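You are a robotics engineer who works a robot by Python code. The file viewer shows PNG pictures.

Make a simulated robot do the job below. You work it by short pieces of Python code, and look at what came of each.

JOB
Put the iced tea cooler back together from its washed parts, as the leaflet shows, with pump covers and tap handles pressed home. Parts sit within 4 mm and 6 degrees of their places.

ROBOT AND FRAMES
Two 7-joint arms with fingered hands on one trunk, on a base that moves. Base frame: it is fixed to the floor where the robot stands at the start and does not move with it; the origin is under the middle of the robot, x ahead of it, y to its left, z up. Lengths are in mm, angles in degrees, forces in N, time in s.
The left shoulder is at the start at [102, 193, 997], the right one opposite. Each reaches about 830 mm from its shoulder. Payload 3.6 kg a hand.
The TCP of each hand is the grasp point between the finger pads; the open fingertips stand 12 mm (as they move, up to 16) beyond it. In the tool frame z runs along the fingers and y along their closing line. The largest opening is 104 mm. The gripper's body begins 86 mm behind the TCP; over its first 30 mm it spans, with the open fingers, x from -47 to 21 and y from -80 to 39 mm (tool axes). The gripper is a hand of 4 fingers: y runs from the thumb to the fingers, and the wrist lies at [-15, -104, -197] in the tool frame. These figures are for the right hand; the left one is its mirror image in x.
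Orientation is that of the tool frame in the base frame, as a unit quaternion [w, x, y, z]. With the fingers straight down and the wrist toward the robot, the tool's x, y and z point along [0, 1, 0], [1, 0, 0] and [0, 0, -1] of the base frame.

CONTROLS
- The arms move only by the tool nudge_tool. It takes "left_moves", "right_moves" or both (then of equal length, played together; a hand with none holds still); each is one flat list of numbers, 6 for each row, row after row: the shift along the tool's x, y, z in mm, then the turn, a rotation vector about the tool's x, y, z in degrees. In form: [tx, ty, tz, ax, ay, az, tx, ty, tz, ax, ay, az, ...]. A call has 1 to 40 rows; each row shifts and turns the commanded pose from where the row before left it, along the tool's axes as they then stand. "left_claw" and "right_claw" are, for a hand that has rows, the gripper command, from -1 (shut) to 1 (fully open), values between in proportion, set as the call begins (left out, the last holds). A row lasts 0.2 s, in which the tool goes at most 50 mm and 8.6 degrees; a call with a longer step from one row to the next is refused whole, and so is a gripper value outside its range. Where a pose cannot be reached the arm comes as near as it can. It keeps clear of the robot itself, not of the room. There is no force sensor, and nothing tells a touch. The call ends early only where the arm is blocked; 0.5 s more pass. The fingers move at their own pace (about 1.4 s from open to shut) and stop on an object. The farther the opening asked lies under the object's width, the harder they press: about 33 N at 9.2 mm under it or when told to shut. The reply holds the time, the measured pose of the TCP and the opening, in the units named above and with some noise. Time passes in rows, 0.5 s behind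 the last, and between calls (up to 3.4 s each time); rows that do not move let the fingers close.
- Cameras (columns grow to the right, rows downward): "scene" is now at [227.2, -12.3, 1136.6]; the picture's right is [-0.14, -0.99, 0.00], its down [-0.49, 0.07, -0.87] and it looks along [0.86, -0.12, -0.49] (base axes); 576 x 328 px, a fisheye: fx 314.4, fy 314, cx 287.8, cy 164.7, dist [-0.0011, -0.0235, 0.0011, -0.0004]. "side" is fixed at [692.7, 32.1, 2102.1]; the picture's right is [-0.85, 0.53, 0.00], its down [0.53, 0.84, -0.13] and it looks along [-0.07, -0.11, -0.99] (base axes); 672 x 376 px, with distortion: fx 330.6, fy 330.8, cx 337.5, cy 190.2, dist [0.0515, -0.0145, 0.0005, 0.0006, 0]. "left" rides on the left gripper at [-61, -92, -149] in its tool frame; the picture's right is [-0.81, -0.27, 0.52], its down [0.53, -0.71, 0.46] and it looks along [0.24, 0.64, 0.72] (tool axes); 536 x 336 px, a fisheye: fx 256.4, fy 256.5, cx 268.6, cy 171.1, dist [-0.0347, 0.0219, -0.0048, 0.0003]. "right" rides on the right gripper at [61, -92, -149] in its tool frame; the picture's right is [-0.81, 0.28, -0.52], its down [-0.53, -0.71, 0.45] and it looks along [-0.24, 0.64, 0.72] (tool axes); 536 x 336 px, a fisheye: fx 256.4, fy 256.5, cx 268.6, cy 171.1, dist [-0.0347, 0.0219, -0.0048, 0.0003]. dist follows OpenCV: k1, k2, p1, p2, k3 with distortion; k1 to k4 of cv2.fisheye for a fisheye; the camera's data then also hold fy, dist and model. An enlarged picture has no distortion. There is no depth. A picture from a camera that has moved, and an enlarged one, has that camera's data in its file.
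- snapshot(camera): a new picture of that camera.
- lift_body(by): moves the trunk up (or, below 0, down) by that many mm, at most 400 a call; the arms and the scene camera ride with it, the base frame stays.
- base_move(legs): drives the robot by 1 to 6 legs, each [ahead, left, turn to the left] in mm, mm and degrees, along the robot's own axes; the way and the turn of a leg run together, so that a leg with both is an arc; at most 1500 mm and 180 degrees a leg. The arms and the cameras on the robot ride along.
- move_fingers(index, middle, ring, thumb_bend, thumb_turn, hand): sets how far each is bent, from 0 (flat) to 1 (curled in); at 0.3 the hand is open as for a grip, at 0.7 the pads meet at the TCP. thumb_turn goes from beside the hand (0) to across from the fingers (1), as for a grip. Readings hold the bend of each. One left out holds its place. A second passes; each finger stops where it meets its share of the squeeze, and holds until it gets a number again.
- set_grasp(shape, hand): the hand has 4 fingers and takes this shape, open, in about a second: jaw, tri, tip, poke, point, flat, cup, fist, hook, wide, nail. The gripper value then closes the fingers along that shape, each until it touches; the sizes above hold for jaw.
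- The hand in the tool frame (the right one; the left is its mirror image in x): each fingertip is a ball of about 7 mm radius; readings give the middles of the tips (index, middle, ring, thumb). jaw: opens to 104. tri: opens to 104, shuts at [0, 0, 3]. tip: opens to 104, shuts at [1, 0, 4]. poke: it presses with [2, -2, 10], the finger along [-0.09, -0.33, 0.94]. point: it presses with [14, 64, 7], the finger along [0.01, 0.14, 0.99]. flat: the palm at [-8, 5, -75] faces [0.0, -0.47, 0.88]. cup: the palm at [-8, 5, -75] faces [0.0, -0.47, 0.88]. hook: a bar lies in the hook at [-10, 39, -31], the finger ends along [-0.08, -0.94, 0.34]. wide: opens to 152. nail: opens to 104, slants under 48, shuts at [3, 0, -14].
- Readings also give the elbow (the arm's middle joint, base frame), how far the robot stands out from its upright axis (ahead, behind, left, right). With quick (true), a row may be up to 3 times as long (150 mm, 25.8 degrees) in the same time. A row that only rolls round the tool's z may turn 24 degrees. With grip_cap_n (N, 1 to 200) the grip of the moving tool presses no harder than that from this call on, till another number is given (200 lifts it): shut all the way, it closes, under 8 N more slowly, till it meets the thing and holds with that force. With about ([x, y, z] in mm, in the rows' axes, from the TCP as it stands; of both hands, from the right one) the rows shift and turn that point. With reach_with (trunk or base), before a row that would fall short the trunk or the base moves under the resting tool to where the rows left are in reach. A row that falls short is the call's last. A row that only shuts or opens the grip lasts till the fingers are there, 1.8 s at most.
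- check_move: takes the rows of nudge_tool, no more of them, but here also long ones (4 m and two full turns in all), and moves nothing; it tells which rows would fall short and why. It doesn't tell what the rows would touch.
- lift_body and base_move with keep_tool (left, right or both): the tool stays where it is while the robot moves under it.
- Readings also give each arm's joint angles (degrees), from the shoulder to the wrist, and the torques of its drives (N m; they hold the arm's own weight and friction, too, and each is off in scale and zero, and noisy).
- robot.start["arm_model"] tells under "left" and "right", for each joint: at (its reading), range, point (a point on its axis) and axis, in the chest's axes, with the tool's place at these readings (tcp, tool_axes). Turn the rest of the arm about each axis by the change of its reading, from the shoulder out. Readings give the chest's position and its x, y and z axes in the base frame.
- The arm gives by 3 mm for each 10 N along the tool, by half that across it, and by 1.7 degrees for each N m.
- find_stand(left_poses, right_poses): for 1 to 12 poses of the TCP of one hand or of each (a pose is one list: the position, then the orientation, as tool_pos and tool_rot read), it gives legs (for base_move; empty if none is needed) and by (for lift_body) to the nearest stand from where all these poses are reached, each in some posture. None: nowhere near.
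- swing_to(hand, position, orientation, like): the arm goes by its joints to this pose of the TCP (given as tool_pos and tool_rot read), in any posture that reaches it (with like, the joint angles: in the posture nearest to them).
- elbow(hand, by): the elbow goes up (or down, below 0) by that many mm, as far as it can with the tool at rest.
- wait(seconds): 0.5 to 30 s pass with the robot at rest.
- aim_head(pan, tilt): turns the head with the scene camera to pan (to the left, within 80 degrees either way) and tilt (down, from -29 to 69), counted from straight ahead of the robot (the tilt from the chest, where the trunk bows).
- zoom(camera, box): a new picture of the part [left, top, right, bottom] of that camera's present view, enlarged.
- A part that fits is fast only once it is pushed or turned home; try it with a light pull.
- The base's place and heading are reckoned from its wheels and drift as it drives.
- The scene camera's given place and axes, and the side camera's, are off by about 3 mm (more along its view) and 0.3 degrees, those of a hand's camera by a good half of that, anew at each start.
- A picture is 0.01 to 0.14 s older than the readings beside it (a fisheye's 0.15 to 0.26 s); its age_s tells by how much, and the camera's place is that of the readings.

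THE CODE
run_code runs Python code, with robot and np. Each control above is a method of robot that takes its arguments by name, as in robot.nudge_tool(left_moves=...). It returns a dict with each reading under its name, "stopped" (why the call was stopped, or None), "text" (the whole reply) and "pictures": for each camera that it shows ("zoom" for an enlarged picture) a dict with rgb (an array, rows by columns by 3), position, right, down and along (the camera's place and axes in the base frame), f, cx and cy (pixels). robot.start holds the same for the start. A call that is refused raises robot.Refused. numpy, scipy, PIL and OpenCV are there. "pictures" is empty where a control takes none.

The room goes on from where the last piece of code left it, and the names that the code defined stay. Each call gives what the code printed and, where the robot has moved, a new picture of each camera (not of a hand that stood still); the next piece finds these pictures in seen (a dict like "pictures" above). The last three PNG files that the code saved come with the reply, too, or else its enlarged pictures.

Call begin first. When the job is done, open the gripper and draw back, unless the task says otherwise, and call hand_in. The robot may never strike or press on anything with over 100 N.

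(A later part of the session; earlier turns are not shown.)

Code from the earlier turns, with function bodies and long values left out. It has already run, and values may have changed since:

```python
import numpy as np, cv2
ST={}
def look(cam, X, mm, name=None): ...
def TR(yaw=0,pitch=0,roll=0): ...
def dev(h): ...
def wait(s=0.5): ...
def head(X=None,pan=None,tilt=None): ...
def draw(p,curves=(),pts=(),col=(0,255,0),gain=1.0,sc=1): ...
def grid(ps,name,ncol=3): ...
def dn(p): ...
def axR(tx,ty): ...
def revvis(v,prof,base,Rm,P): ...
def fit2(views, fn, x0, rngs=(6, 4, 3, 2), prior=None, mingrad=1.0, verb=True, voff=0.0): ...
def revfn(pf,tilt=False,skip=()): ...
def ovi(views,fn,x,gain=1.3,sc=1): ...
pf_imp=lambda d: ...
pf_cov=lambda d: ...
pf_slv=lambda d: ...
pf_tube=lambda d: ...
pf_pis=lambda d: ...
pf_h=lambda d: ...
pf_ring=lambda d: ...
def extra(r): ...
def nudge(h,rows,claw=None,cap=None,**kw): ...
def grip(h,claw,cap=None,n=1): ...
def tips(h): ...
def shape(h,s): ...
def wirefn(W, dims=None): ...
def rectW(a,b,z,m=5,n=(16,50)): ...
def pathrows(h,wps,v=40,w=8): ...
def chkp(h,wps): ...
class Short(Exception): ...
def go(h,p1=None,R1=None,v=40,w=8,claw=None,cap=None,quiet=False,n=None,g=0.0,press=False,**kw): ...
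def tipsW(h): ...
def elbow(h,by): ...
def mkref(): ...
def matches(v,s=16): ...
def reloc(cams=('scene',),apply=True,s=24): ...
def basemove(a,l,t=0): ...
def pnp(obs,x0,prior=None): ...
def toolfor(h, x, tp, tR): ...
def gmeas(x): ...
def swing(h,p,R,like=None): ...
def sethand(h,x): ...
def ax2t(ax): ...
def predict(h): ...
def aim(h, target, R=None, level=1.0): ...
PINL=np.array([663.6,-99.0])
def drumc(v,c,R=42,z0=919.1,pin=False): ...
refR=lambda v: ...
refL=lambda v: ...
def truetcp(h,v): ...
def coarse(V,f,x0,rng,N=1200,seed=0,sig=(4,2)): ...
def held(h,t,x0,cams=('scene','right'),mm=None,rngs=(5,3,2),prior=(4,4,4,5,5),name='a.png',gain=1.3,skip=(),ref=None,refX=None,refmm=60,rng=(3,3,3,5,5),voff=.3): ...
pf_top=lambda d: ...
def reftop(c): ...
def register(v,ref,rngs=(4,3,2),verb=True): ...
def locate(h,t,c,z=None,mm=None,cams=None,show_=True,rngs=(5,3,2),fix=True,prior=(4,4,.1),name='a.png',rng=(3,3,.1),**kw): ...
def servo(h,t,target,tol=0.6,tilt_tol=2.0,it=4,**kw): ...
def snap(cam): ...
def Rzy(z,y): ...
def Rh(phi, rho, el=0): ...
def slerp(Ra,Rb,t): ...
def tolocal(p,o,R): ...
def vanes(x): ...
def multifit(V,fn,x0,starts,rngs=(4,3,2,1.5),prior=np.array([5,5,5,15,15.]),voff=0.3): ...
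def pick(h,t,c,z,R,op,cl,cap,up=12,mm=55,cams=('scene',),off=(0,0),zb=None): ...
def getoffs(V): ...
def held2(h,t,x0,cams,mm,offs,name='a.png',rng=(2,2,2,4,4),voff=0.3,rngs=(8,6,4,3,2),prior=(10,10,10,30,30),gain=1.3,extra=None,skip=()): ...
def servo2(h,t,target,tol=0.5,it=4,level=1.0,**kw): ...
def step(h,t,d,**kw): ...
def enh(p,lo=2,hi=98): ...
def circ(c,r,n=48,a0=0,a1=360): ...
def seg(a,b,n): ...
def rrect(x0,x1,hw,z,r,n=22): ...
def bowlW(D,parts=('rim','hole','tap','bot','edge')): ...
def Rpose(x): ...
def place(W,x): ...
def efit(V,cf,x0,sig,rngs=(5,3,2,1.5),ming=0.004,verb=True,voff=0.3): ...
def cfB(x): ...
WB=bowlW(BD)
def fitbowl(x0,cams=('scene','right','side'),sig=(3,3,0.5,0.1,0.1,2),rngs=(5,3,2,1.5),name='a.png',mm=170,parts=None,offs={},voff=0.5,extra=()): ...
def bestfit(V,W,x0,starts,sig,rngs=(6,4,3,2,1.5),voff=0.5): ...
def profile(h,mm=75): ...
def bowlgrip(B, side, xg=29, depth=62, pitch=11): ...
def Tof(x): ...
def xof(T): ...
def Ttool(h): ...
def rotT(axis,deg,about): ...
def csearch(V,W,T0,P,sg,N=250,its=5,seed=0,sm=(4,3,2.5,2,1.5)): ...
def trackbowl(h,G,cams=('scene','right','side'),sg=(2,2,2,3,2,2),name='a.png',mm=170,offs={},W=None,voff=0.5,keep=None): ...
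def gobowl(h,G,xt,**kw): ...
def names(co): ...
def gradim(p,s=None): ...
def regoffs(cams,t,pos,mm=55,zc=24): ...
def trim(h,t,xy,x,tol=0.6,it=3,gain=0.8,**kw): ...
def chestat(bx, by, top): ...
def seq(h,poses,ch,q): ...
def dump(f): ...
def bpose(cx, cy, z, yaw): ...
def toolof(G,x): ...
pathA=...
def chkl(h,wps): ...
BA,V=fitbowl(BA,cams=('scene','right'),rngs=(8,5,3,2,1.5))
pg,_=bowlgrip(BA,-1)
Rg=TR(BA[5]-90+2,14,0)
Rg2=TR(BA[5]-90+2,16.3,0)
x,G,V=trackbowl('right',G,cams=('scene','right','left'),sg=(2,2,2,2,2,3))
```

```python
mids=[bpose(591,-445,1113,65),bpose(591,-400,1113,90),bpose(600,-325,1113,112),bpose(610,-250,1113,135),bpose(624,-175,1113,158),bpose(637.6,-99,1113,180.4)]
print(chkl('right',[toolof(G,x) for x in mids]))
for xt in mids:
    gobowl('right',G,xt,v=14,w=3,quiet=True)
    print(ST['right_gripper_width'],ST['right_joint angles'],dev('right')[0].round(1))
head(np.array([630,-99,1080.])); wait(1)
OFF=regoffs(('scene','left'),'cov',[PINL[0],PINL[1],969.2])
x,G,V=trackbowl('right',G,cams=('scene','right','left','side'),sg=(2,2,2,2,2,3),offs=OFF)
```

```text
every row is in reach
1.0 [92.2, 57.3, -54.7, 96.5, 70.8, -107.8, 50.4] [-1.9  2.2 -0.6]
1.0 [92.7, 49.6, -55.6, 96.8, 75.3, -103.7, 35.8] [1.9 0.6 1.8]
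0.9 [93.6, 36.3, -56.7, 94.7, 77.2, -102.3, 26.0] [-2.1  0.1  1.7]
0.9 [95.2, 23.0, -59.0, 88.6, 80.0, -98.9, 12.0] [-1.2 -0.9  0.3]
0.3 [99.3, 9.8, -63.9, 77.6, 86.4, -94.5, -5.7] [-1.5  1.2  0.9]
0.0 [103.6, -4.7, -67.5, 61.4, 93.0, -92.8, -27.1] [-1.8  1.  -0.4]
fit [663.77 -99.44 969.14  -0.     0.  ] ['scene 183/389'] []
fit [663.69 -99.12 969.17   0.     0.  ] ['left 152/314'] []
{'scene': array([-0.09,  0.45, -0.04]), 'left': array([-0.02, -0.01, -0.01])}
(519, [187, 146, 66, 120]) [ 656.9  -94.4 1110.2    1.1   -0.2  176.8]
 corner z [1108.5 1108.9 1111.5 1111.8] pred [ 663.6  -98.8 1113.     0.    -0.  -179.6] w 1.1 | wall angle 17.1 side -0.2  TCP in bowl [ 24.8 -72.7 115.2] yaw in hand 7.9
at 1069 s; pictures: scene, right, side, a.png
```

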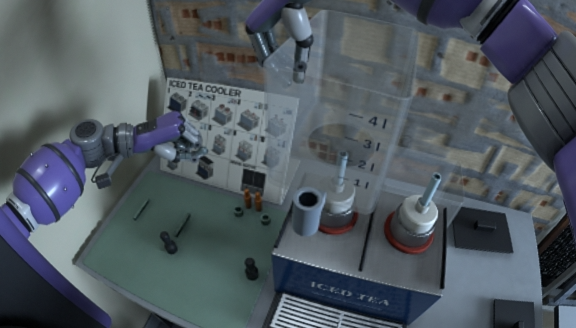

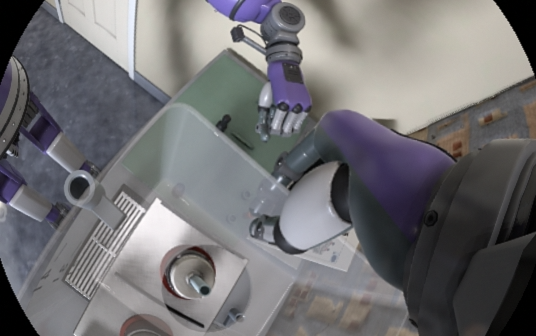

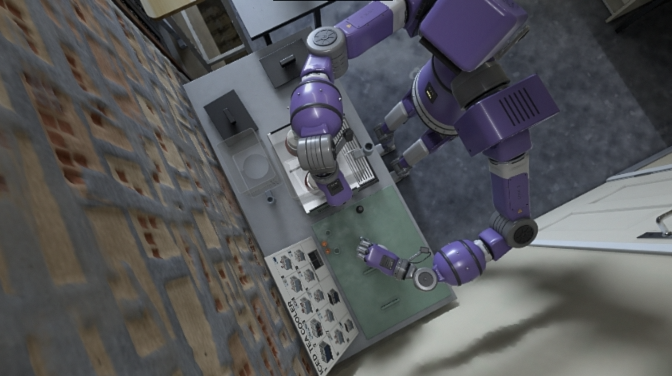

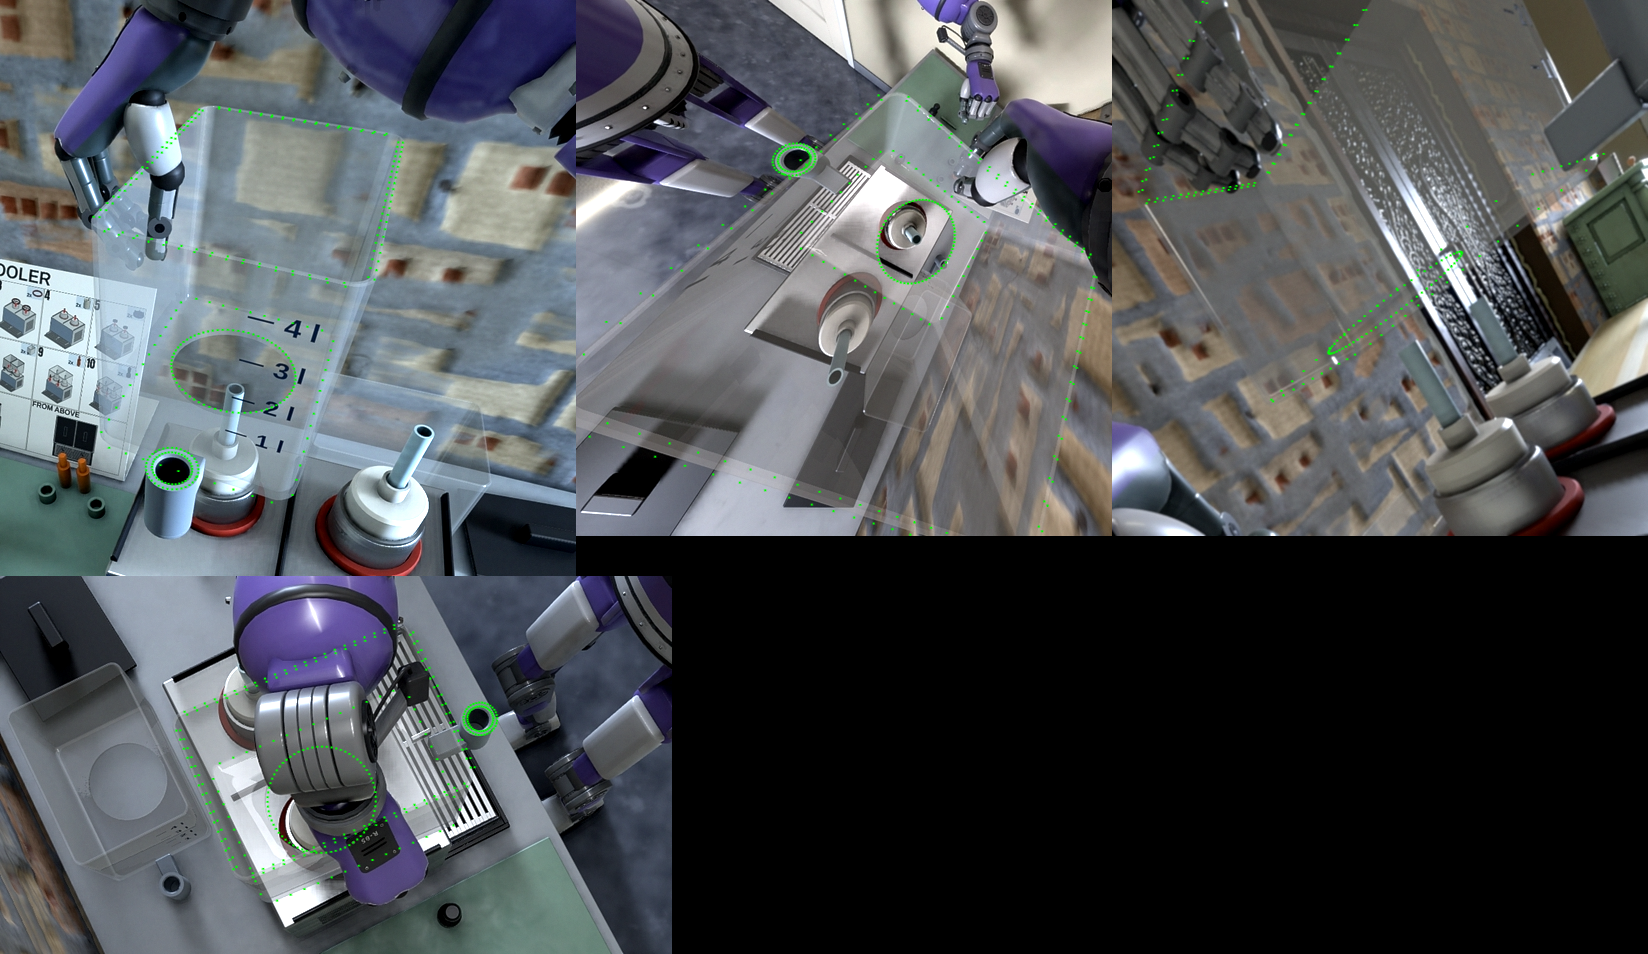

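```python
TA=lambda z:[PINL[0],PINL[1],z,0,0,180.45]
gobowl('right',G,TA(1100),v=5,w=1.5,quiet=True)
gobowl('right',G,TA(1030),v=10,w=1.5,quiet=True)
head(np.array([630,-99,1020.])); wait(0.7)
OFF=regoffs(('scene','left'),'cov',[PINL[0],PINL[1],969.2])
x,G,V=trackbowl('right',G,cams=('scene','right','left'),sg=(2,2,2,1.5,1.5,2.5),offs=OFF,name='b.png')
assert np.hypot(x[0]-PINL[0],x[1]-PINL[1])<12
gobowl('right',G,TA(1020),v=4,w=1.5,quiet=True)
gobowl('right',G,TA(983),v=6,w=1.5,quiet=True); wait(0.7)
x,G,V=trackbowl('right',G,cams=('scene','right','left'),sg=(2,2,2,1.5,1.5,2.5),offs=OFF)
```

```text
fit [663.92 -99.16 969.04  -0.    -0.  ] ['scene 182/388'] []
fit [663.69 -99.1  969.17   0.    -0.  ] ['left 138/314'] []
{'scene': array([-0.12,  0.18, -0.08]), 'left': array([-0.03, -0.01, -0.01])}
(514, [180, 168, 166]) [ 666.6  -99.1 1027.7   -0.2   -0.7 -179.3]
 corner z [1026.4 1029.1 1025.9 1028.5] pred [ 663.6  -99.  1030.    -0.    -0.  -179.5] w 1.2 | wall angle 16.8 side 0.5  TCP in bowl [ 25.9 -72.5 118.2] yaw in hand 7.9
(483, [157, 178, 148]) [663.9 -98.2 984.    0.8   0.4 180.1]
 corner z [983.6 982.3 985.8 984.5] pred [ 663.6  -99.   983.     0.    -0.  -179.5] w 1.1 | wall angle 17.7 side 0.3  TCP in bowl [ 27.3 -73.3 116. ] yaw in hand 8.1
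at 1077 s; pictures: scene, right, side, b.png, a.png
```

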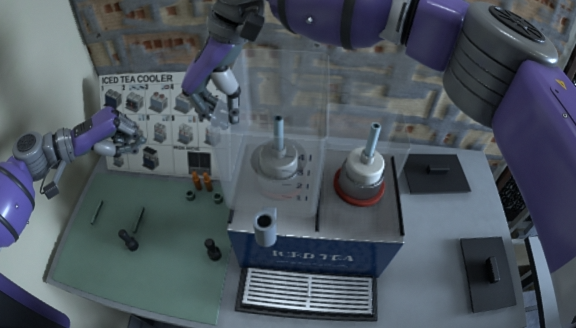

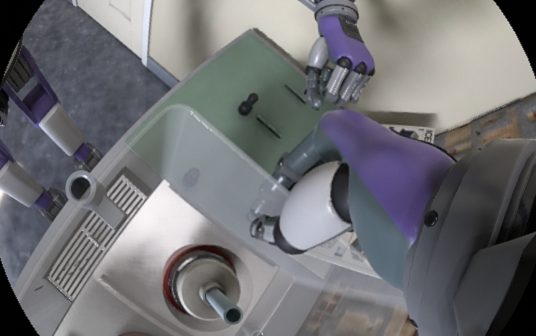

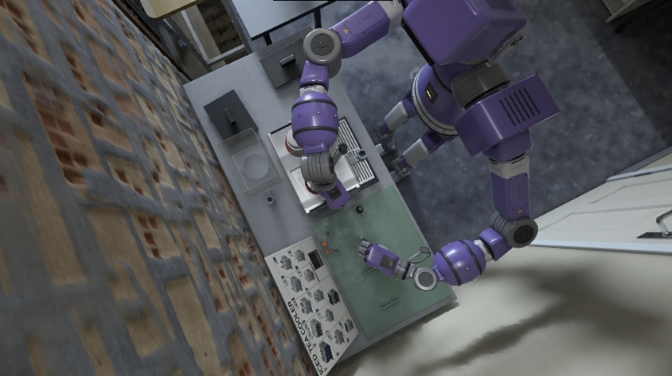

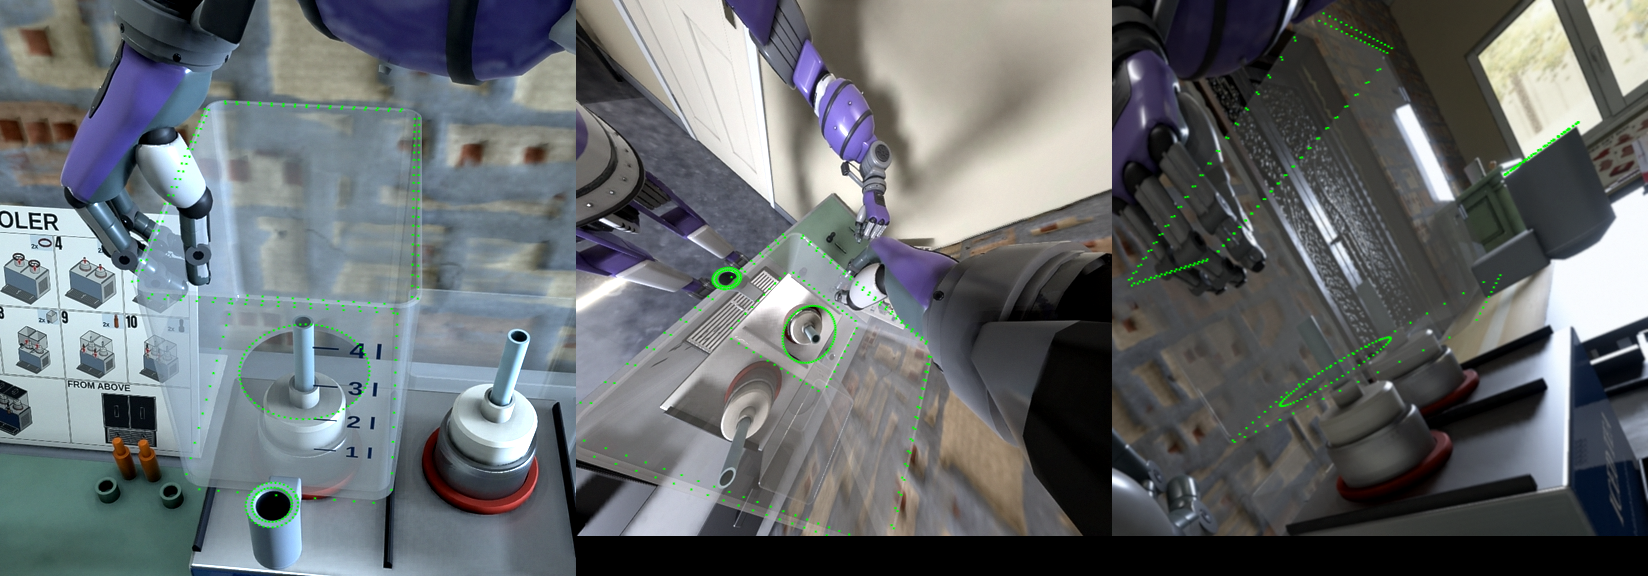

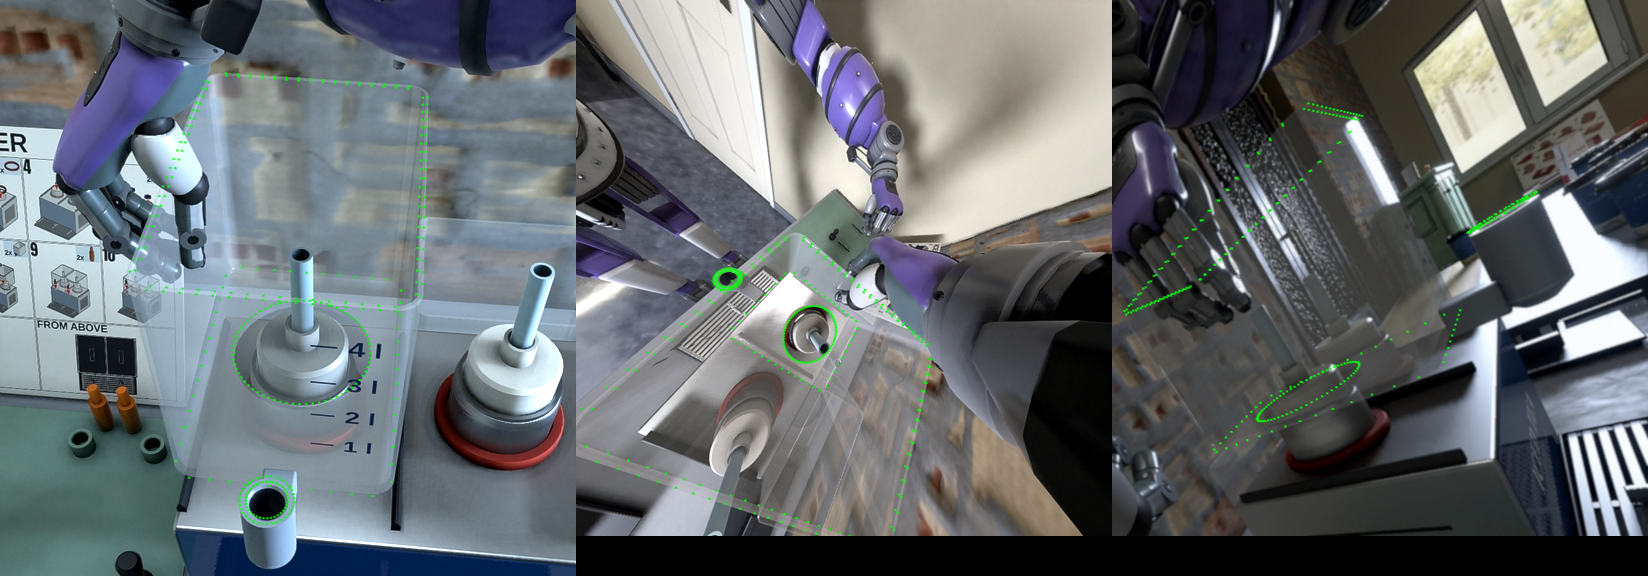

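```python
gobowl('right',G,TA(975),v=3,w=1,quiet=True)
gobowl('right',G,TA(938),v=5,w=1,quiet=True); wait(0.7)
x,G,V=trackbowl('right',G,cams=('scene','right','left'),sg=(1.5,1.5,1.5,1,1,1.5),offs=OFF,mm=150)
ps=[look('scene',[610,-99,935.],110),look('right',[650,-99,930.],110),look('left',[630,-60,935.],100)]
grid([enh(p,1,99) for p in ps],'b.png',3)
```

```text
(435, [131, 161, 143]) [666.1 -98.6 937.5  -0.3  -0.8 179.4]
 corner z [936.2 939.1 935.4 938.3] pred [ 663.6  -99.   938.     0.     0.  -179.6] w 1.3 | wall angle 17.3 side 1.0  TCP in bowl [ 29.5 -71.7 117.3] yaw in hand 9.3
at 1081 s; pictures: scene, right, side, a.png, b.png
```

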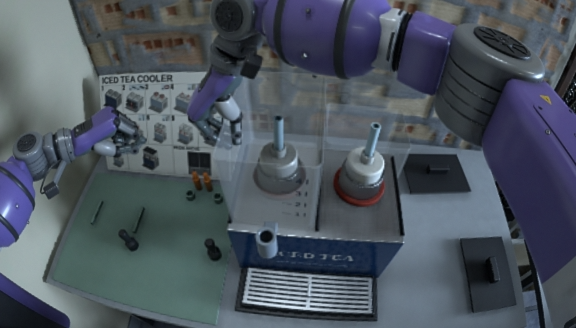

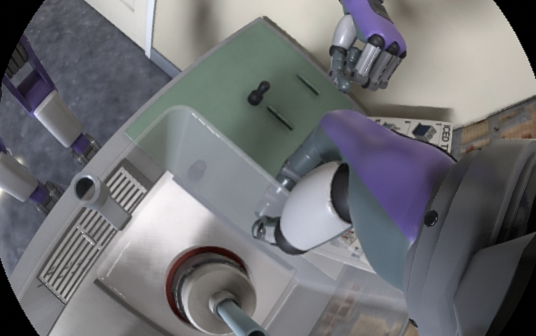

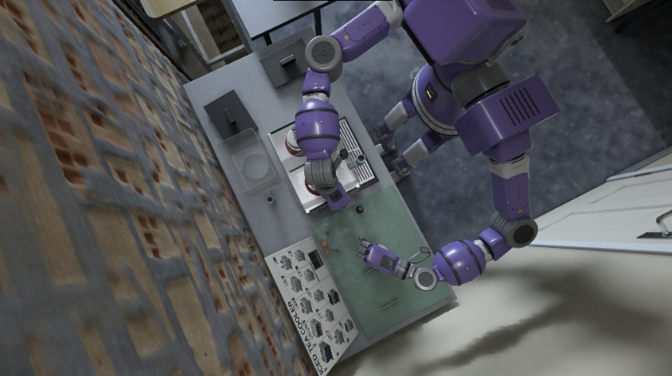

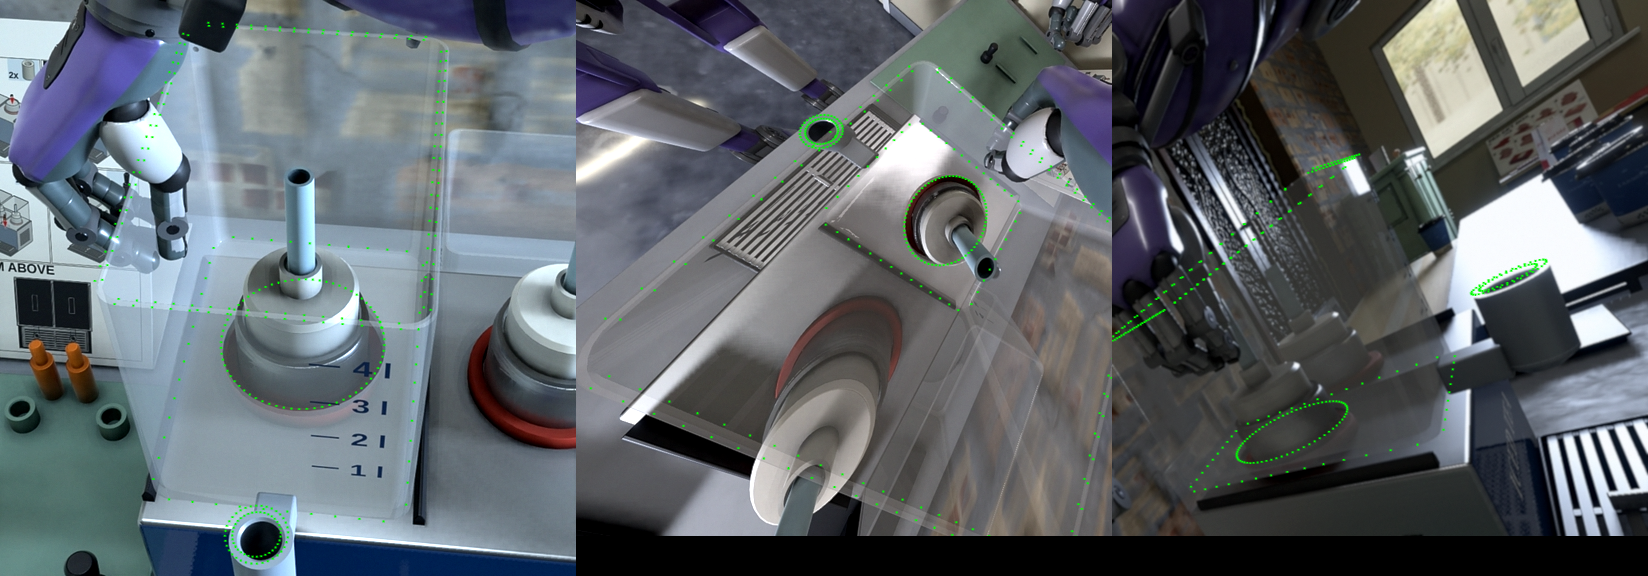

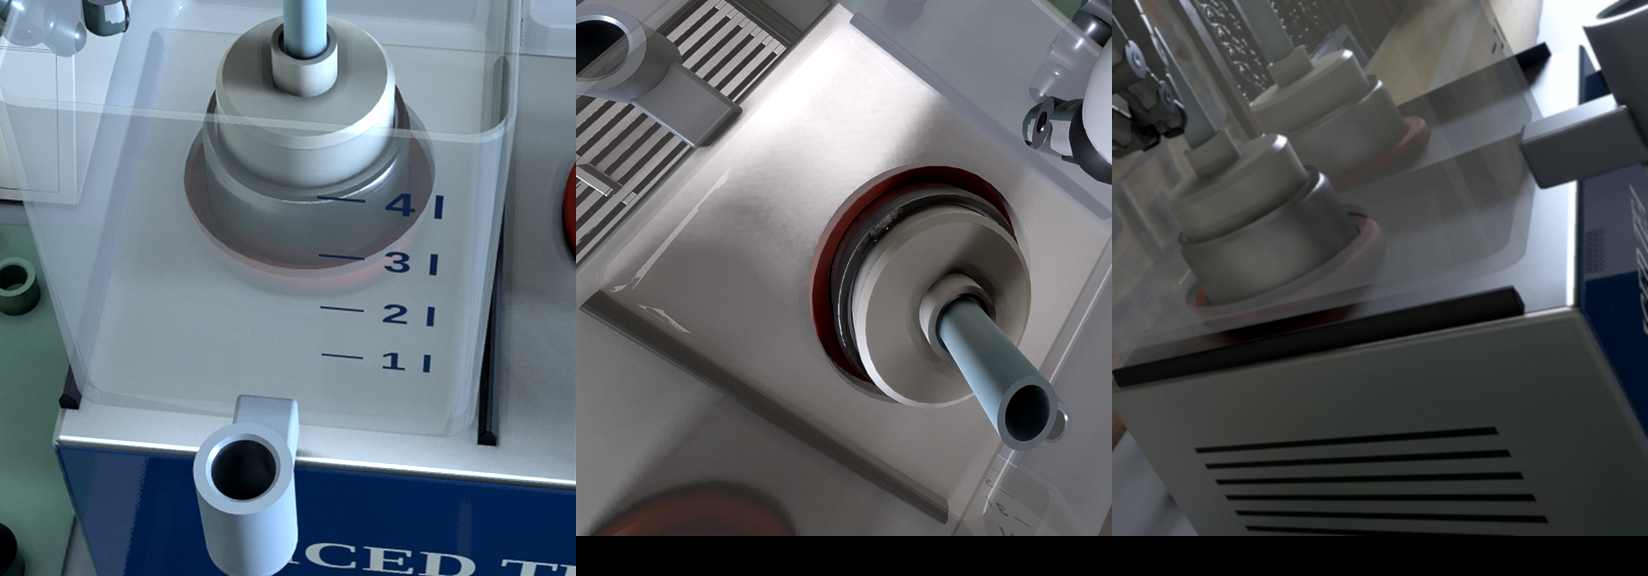

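```python
def refine(h,x,spec,offs,name='a.png',sig=(3,3,3,1.5,1.5,1.5),rngs=(10,7,5,3,2,1.5),voff=0.2):
    V=[]
    for cn,loc,mm in spec:
        c=Rpose(x)@np.array(loc,float)+x[:3]
        p=dict(look(cn,c,mm)); p['position']=np.array(p['position'])+offs.get(cn,0); V.append(p)
    x=efit(V,lambda x:place(WB,x),x,sig,rngs=rngs,voff=voff)
    grid([draw(enh(p,1,99),curves=place(WB,x)) for p in V],name,3)
    cs=place([np.array([[120,74,0],[-90,74,0],[120,-74,0],[-90,-74,0.]])],x)[0]; print(' corner z',cs[:,2].round(1))
    G=np.linalg.inv(Ttool(h))@Tof(x) if h else None
    return x,G
SPL=[('scene',(164,0,50),45),('scene',(0,0,4),70),('scene',(30,0,100),150),('left',(164,0,50),45),('left',(0,0,4),70),('left',(30,0,100),150)]
x,G=refine('right',x+[-1,0,0,0,0,0.5],SPL,OFF)
```

```text
efit [665.85 -99.33 936.43  -0.58  -0.63 179.89] [12, 52, 132, 7, 42, 109] / 342 [ 0.  -0.2 -0.  -0.1 -0.  -0.  -0.   0.   0.2  0.1 -0.   0.   0.   0.1 -0.2  0.   0.   0. ]
 corner z [935.9 938.2 934.4 936.7]
at 1081 s; pictures: a.png
```

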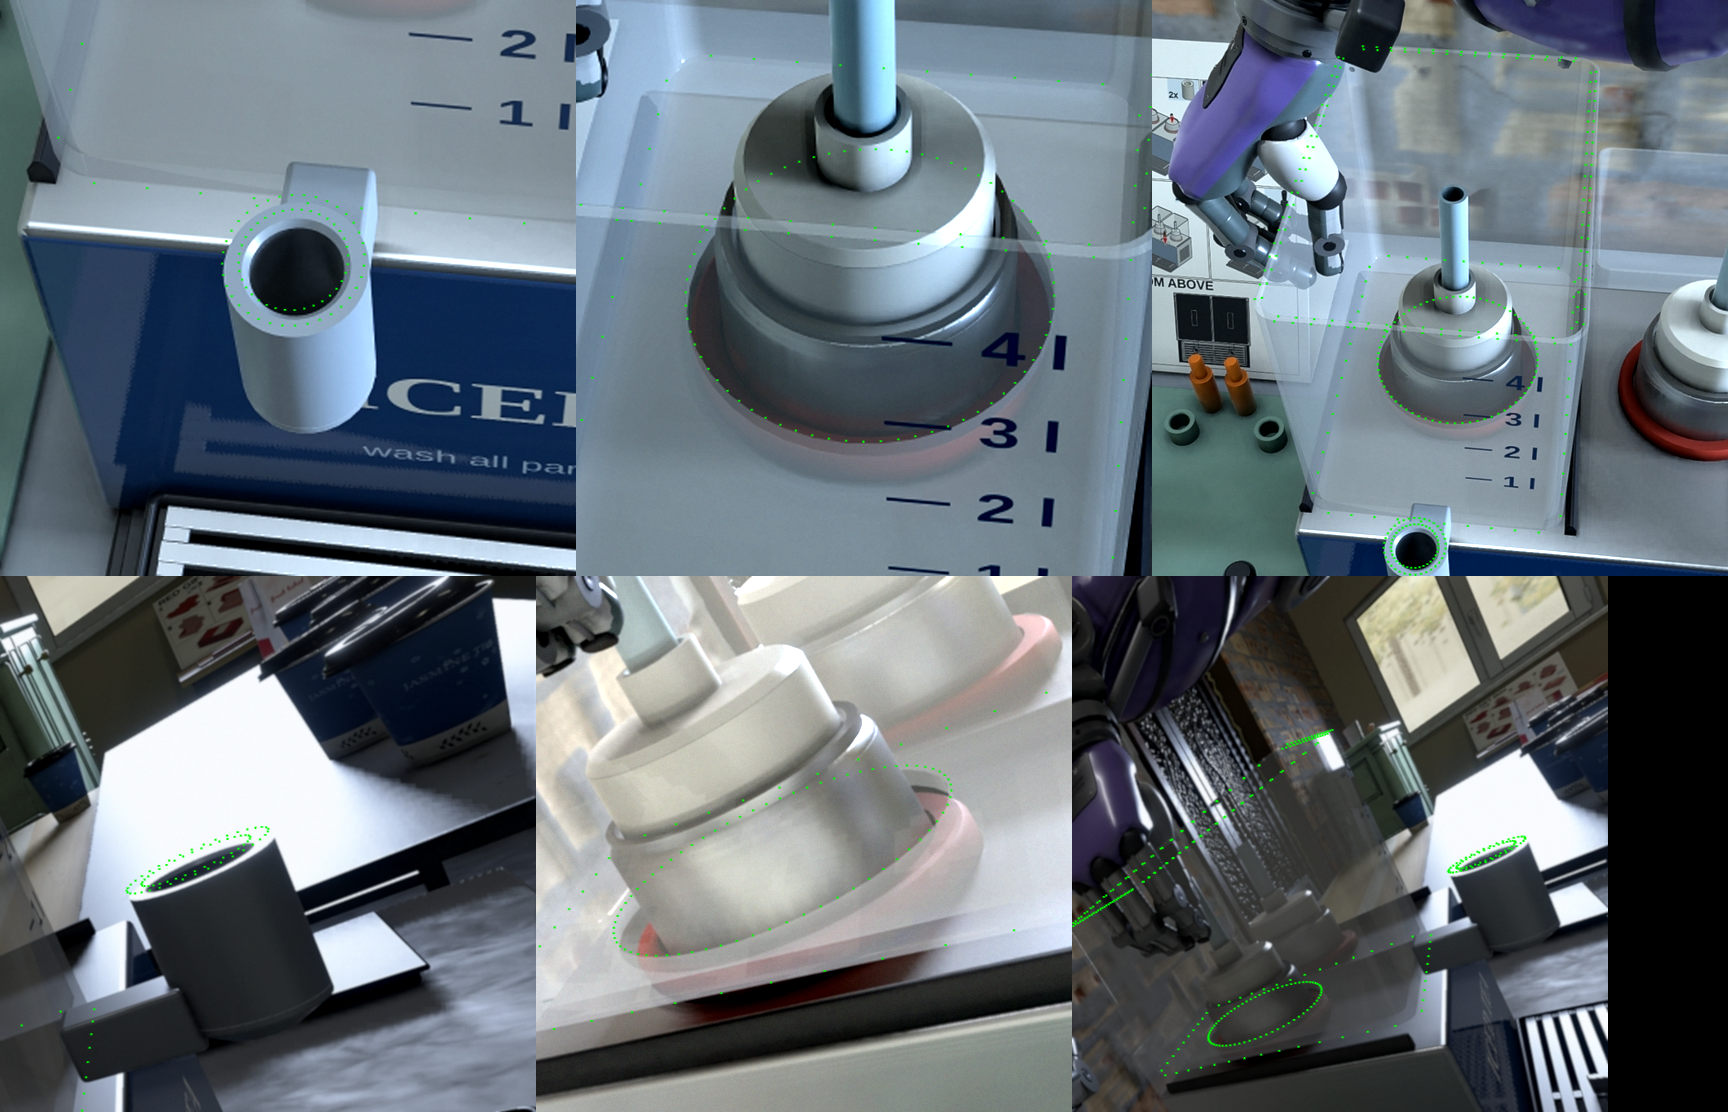

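```python
x,G=refine('right',x+[0,0,0,0,-0.7,0.1],SPL,OFF,name='b.png',rngs=(7,5,3,2,1.5))
gobowl('right',G,TA(935),v=1.5,w=0.5,quiet=True,press=True); wait(0.7)
x,G,V=trackbowl('right',G,cams=('scene','left'),sg=(1,1,1,0.7,0.7,0.8),offs=OFF,mm=160)
x,G=refine('right',x,SPL,OFF)
```

```text
efit [665.96 -99.29 935.9   -0.3   -1.2  179.96] [28, 79, 138, 24, 30, 113] / 342 [-0.2 -0.1 -0.1 -0.  -0.   0.  -0.1  0.1 -0.1  0.1  0.1 -0.2  0.2  0.   0.2 -0.   0.   0.2]
 corner z [933.8 938.2 933.  937.4]
(303, [167, 136]) [665.4 -99.  937.5  -0.2  -1.4 179.1]
 corner z [934.7 940.  934.2 939.5] pred [ 663.6  -99.   935.    -0.     0.  -179.5] w 1.3 | wall angle 16.8 side 2.8  TCP in bowl [ 28.4 -71.6 117.6] yaw in hand 10.6
efit [665.93 -99.54 935.92  -0.19  -1.39 179.12] [31, 67, 139, 34, 54, 112] / 342 [-0.3 -0.1 -0.1  0.  -0.2 -0.   0.1  0.1  0.2 -0.1  0.  -0.1  0.3  0.1  0.   0.   0.   0. ]
 corner z [933.2 938.3 932.8 937.9]
at 1083 s; pictures: scene, side, b.png, a.png
```

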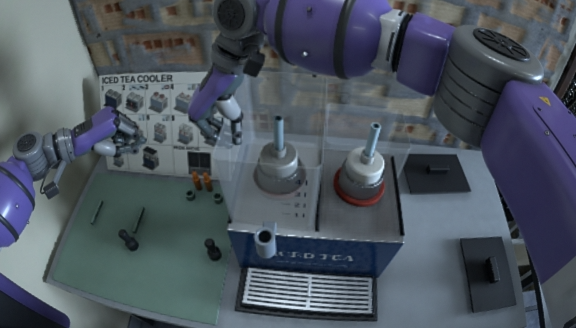

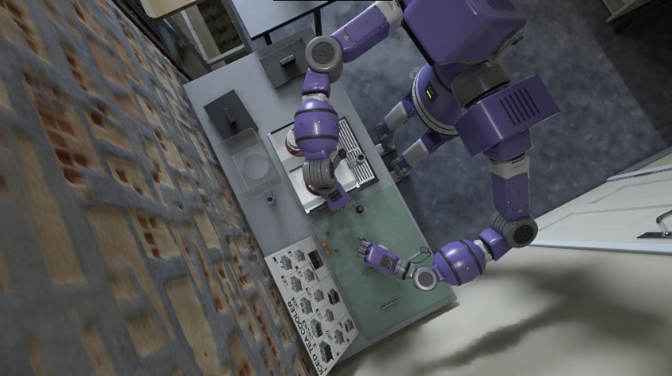

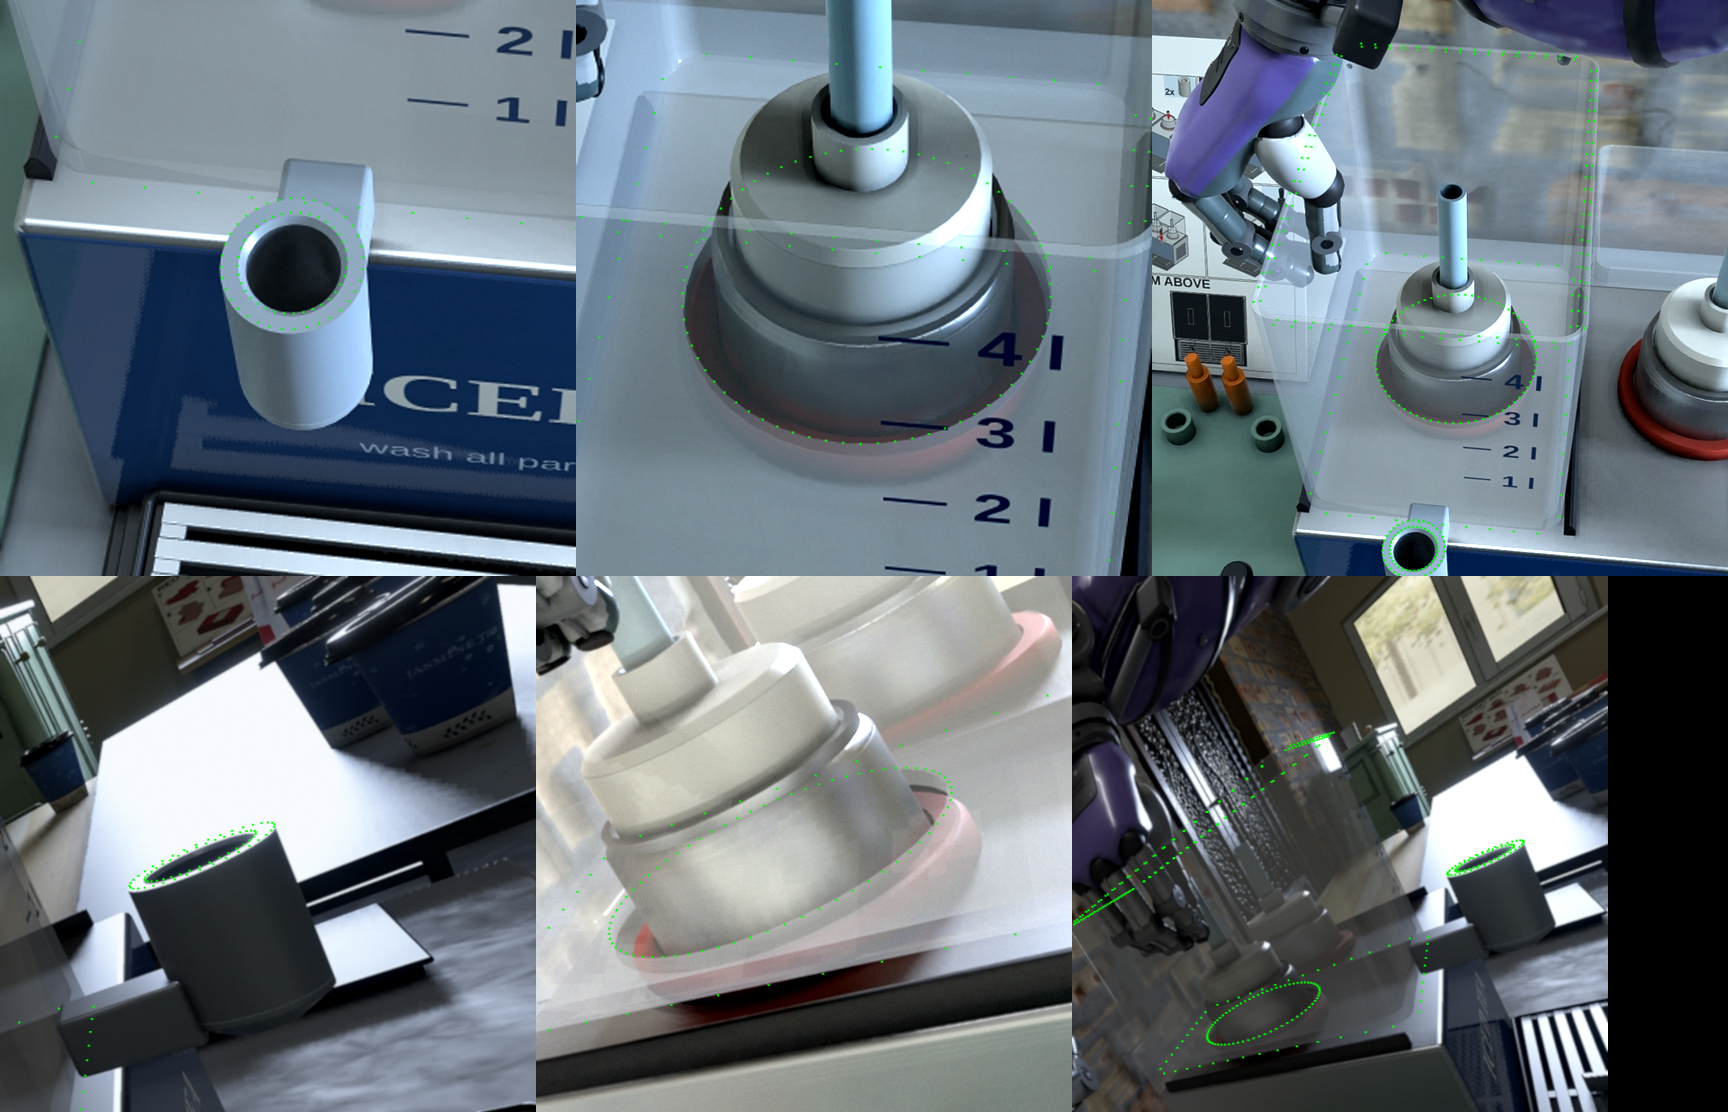

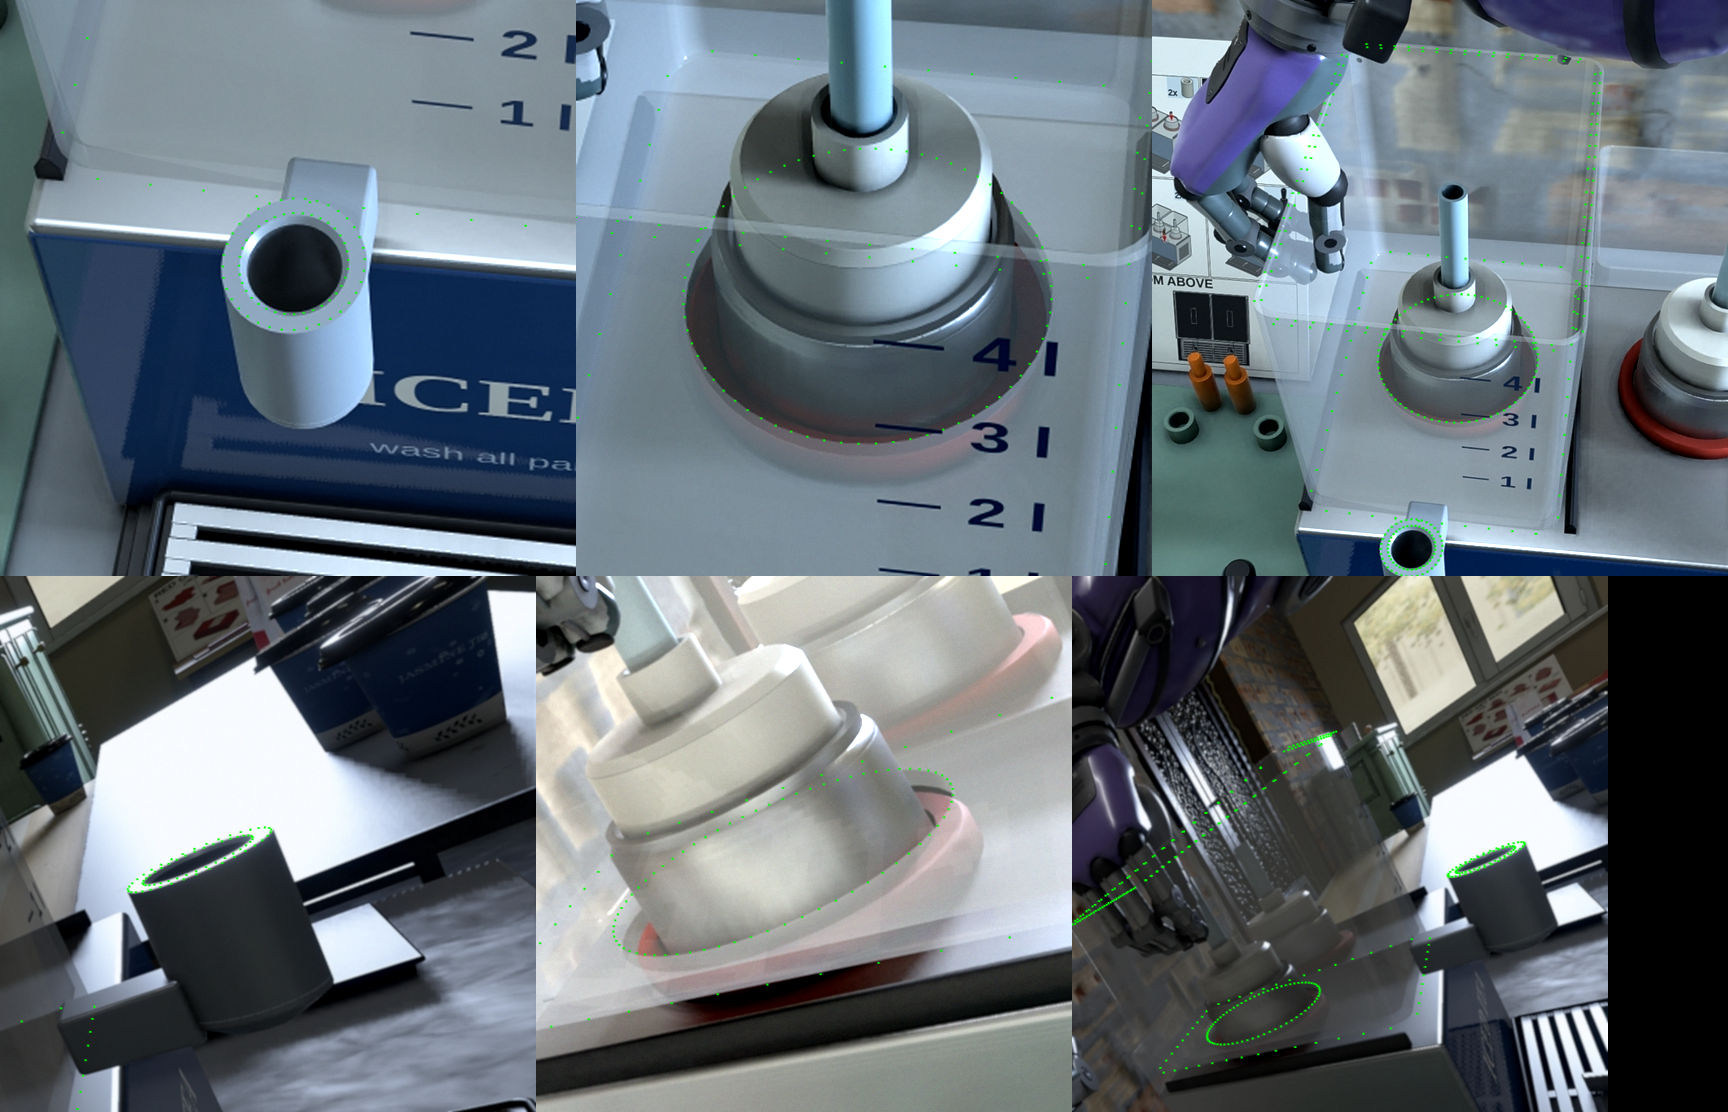

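```python
print(dev('right'), tips('right').round(1).tolist())
def corr(h,G,x,tgt,z,keep=True,**kw):
    gobowl(h,G,[tgt[0],tgt[1],z,x[3]*(0.3 if keep else 0),x[4] if keep else 0,tgt[2]],v=1.5,w=0.6,quiet=True,press=True); wait(0.7)
    x=xof(Ttool(h)@G)
    x,G,V=trackbowl(h,G,cams=kw['cams'],sg=(1,1,1,0.7,0.7,0.8),offs=kw['offs'],mm=160)
    return refine(h,x,kw['spec'],kw['offs'])
KB=dict(cams=('scene','left'),offs=OFF,spec=SPL)
x,G=corr('right',G,x,(PINL[0],PINL[1],180.6),935,**KB)
print(dev('right'), tips('right').round(1).tolist())
```

```text
(array([-1.95, -0.35, -0.38]), array([ 0.11, -0.1 , -0.18])) [[1.0, 7.5, 4.9], [-11.0, 7.3, 2.3], [-27.7, 3.5, -2.1], [-1.6, -6.1, 1.8]]
(290, [167, 123]) [ 664.2  -98.6  936.6   -0.1   -1.5 -179. ]
 corner z [933.6 939.2 933.2 938.8] pred [ 663.6  -99.   935.    -0.1   -1.4 -179.4] w 1.3 | wall angle 16.7 side 2.9  TCP in bowl [ 28.8 -71.9 117.7] yaw in hand 10.3
efit [ 664.79  -98.94  934.81    0.03   -1.37 -179.02] [27, 71, 146, 36, 34, 115] / 342 [-0.2 -0.1 -0.1 -0.  -0.1  0.   0.   0.1  0.1 -0.1  0.  -0.1  0.3  0.1  0.1  0.   0.   0. ]
 corner z [931.9 936.9 932.  937. ]
(array([-0.59, -0.56, -0.68]), array([ 0.15, -0.1 , -0.28])) [[1.0, 7.5, 4.9], [-11.0, 7.3, 2.3], [-27.7, 3.5, -2.1], [-1.6, -6.1, 1.8]]
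at 1085 s; pictures: scene, right, side, a.png
```

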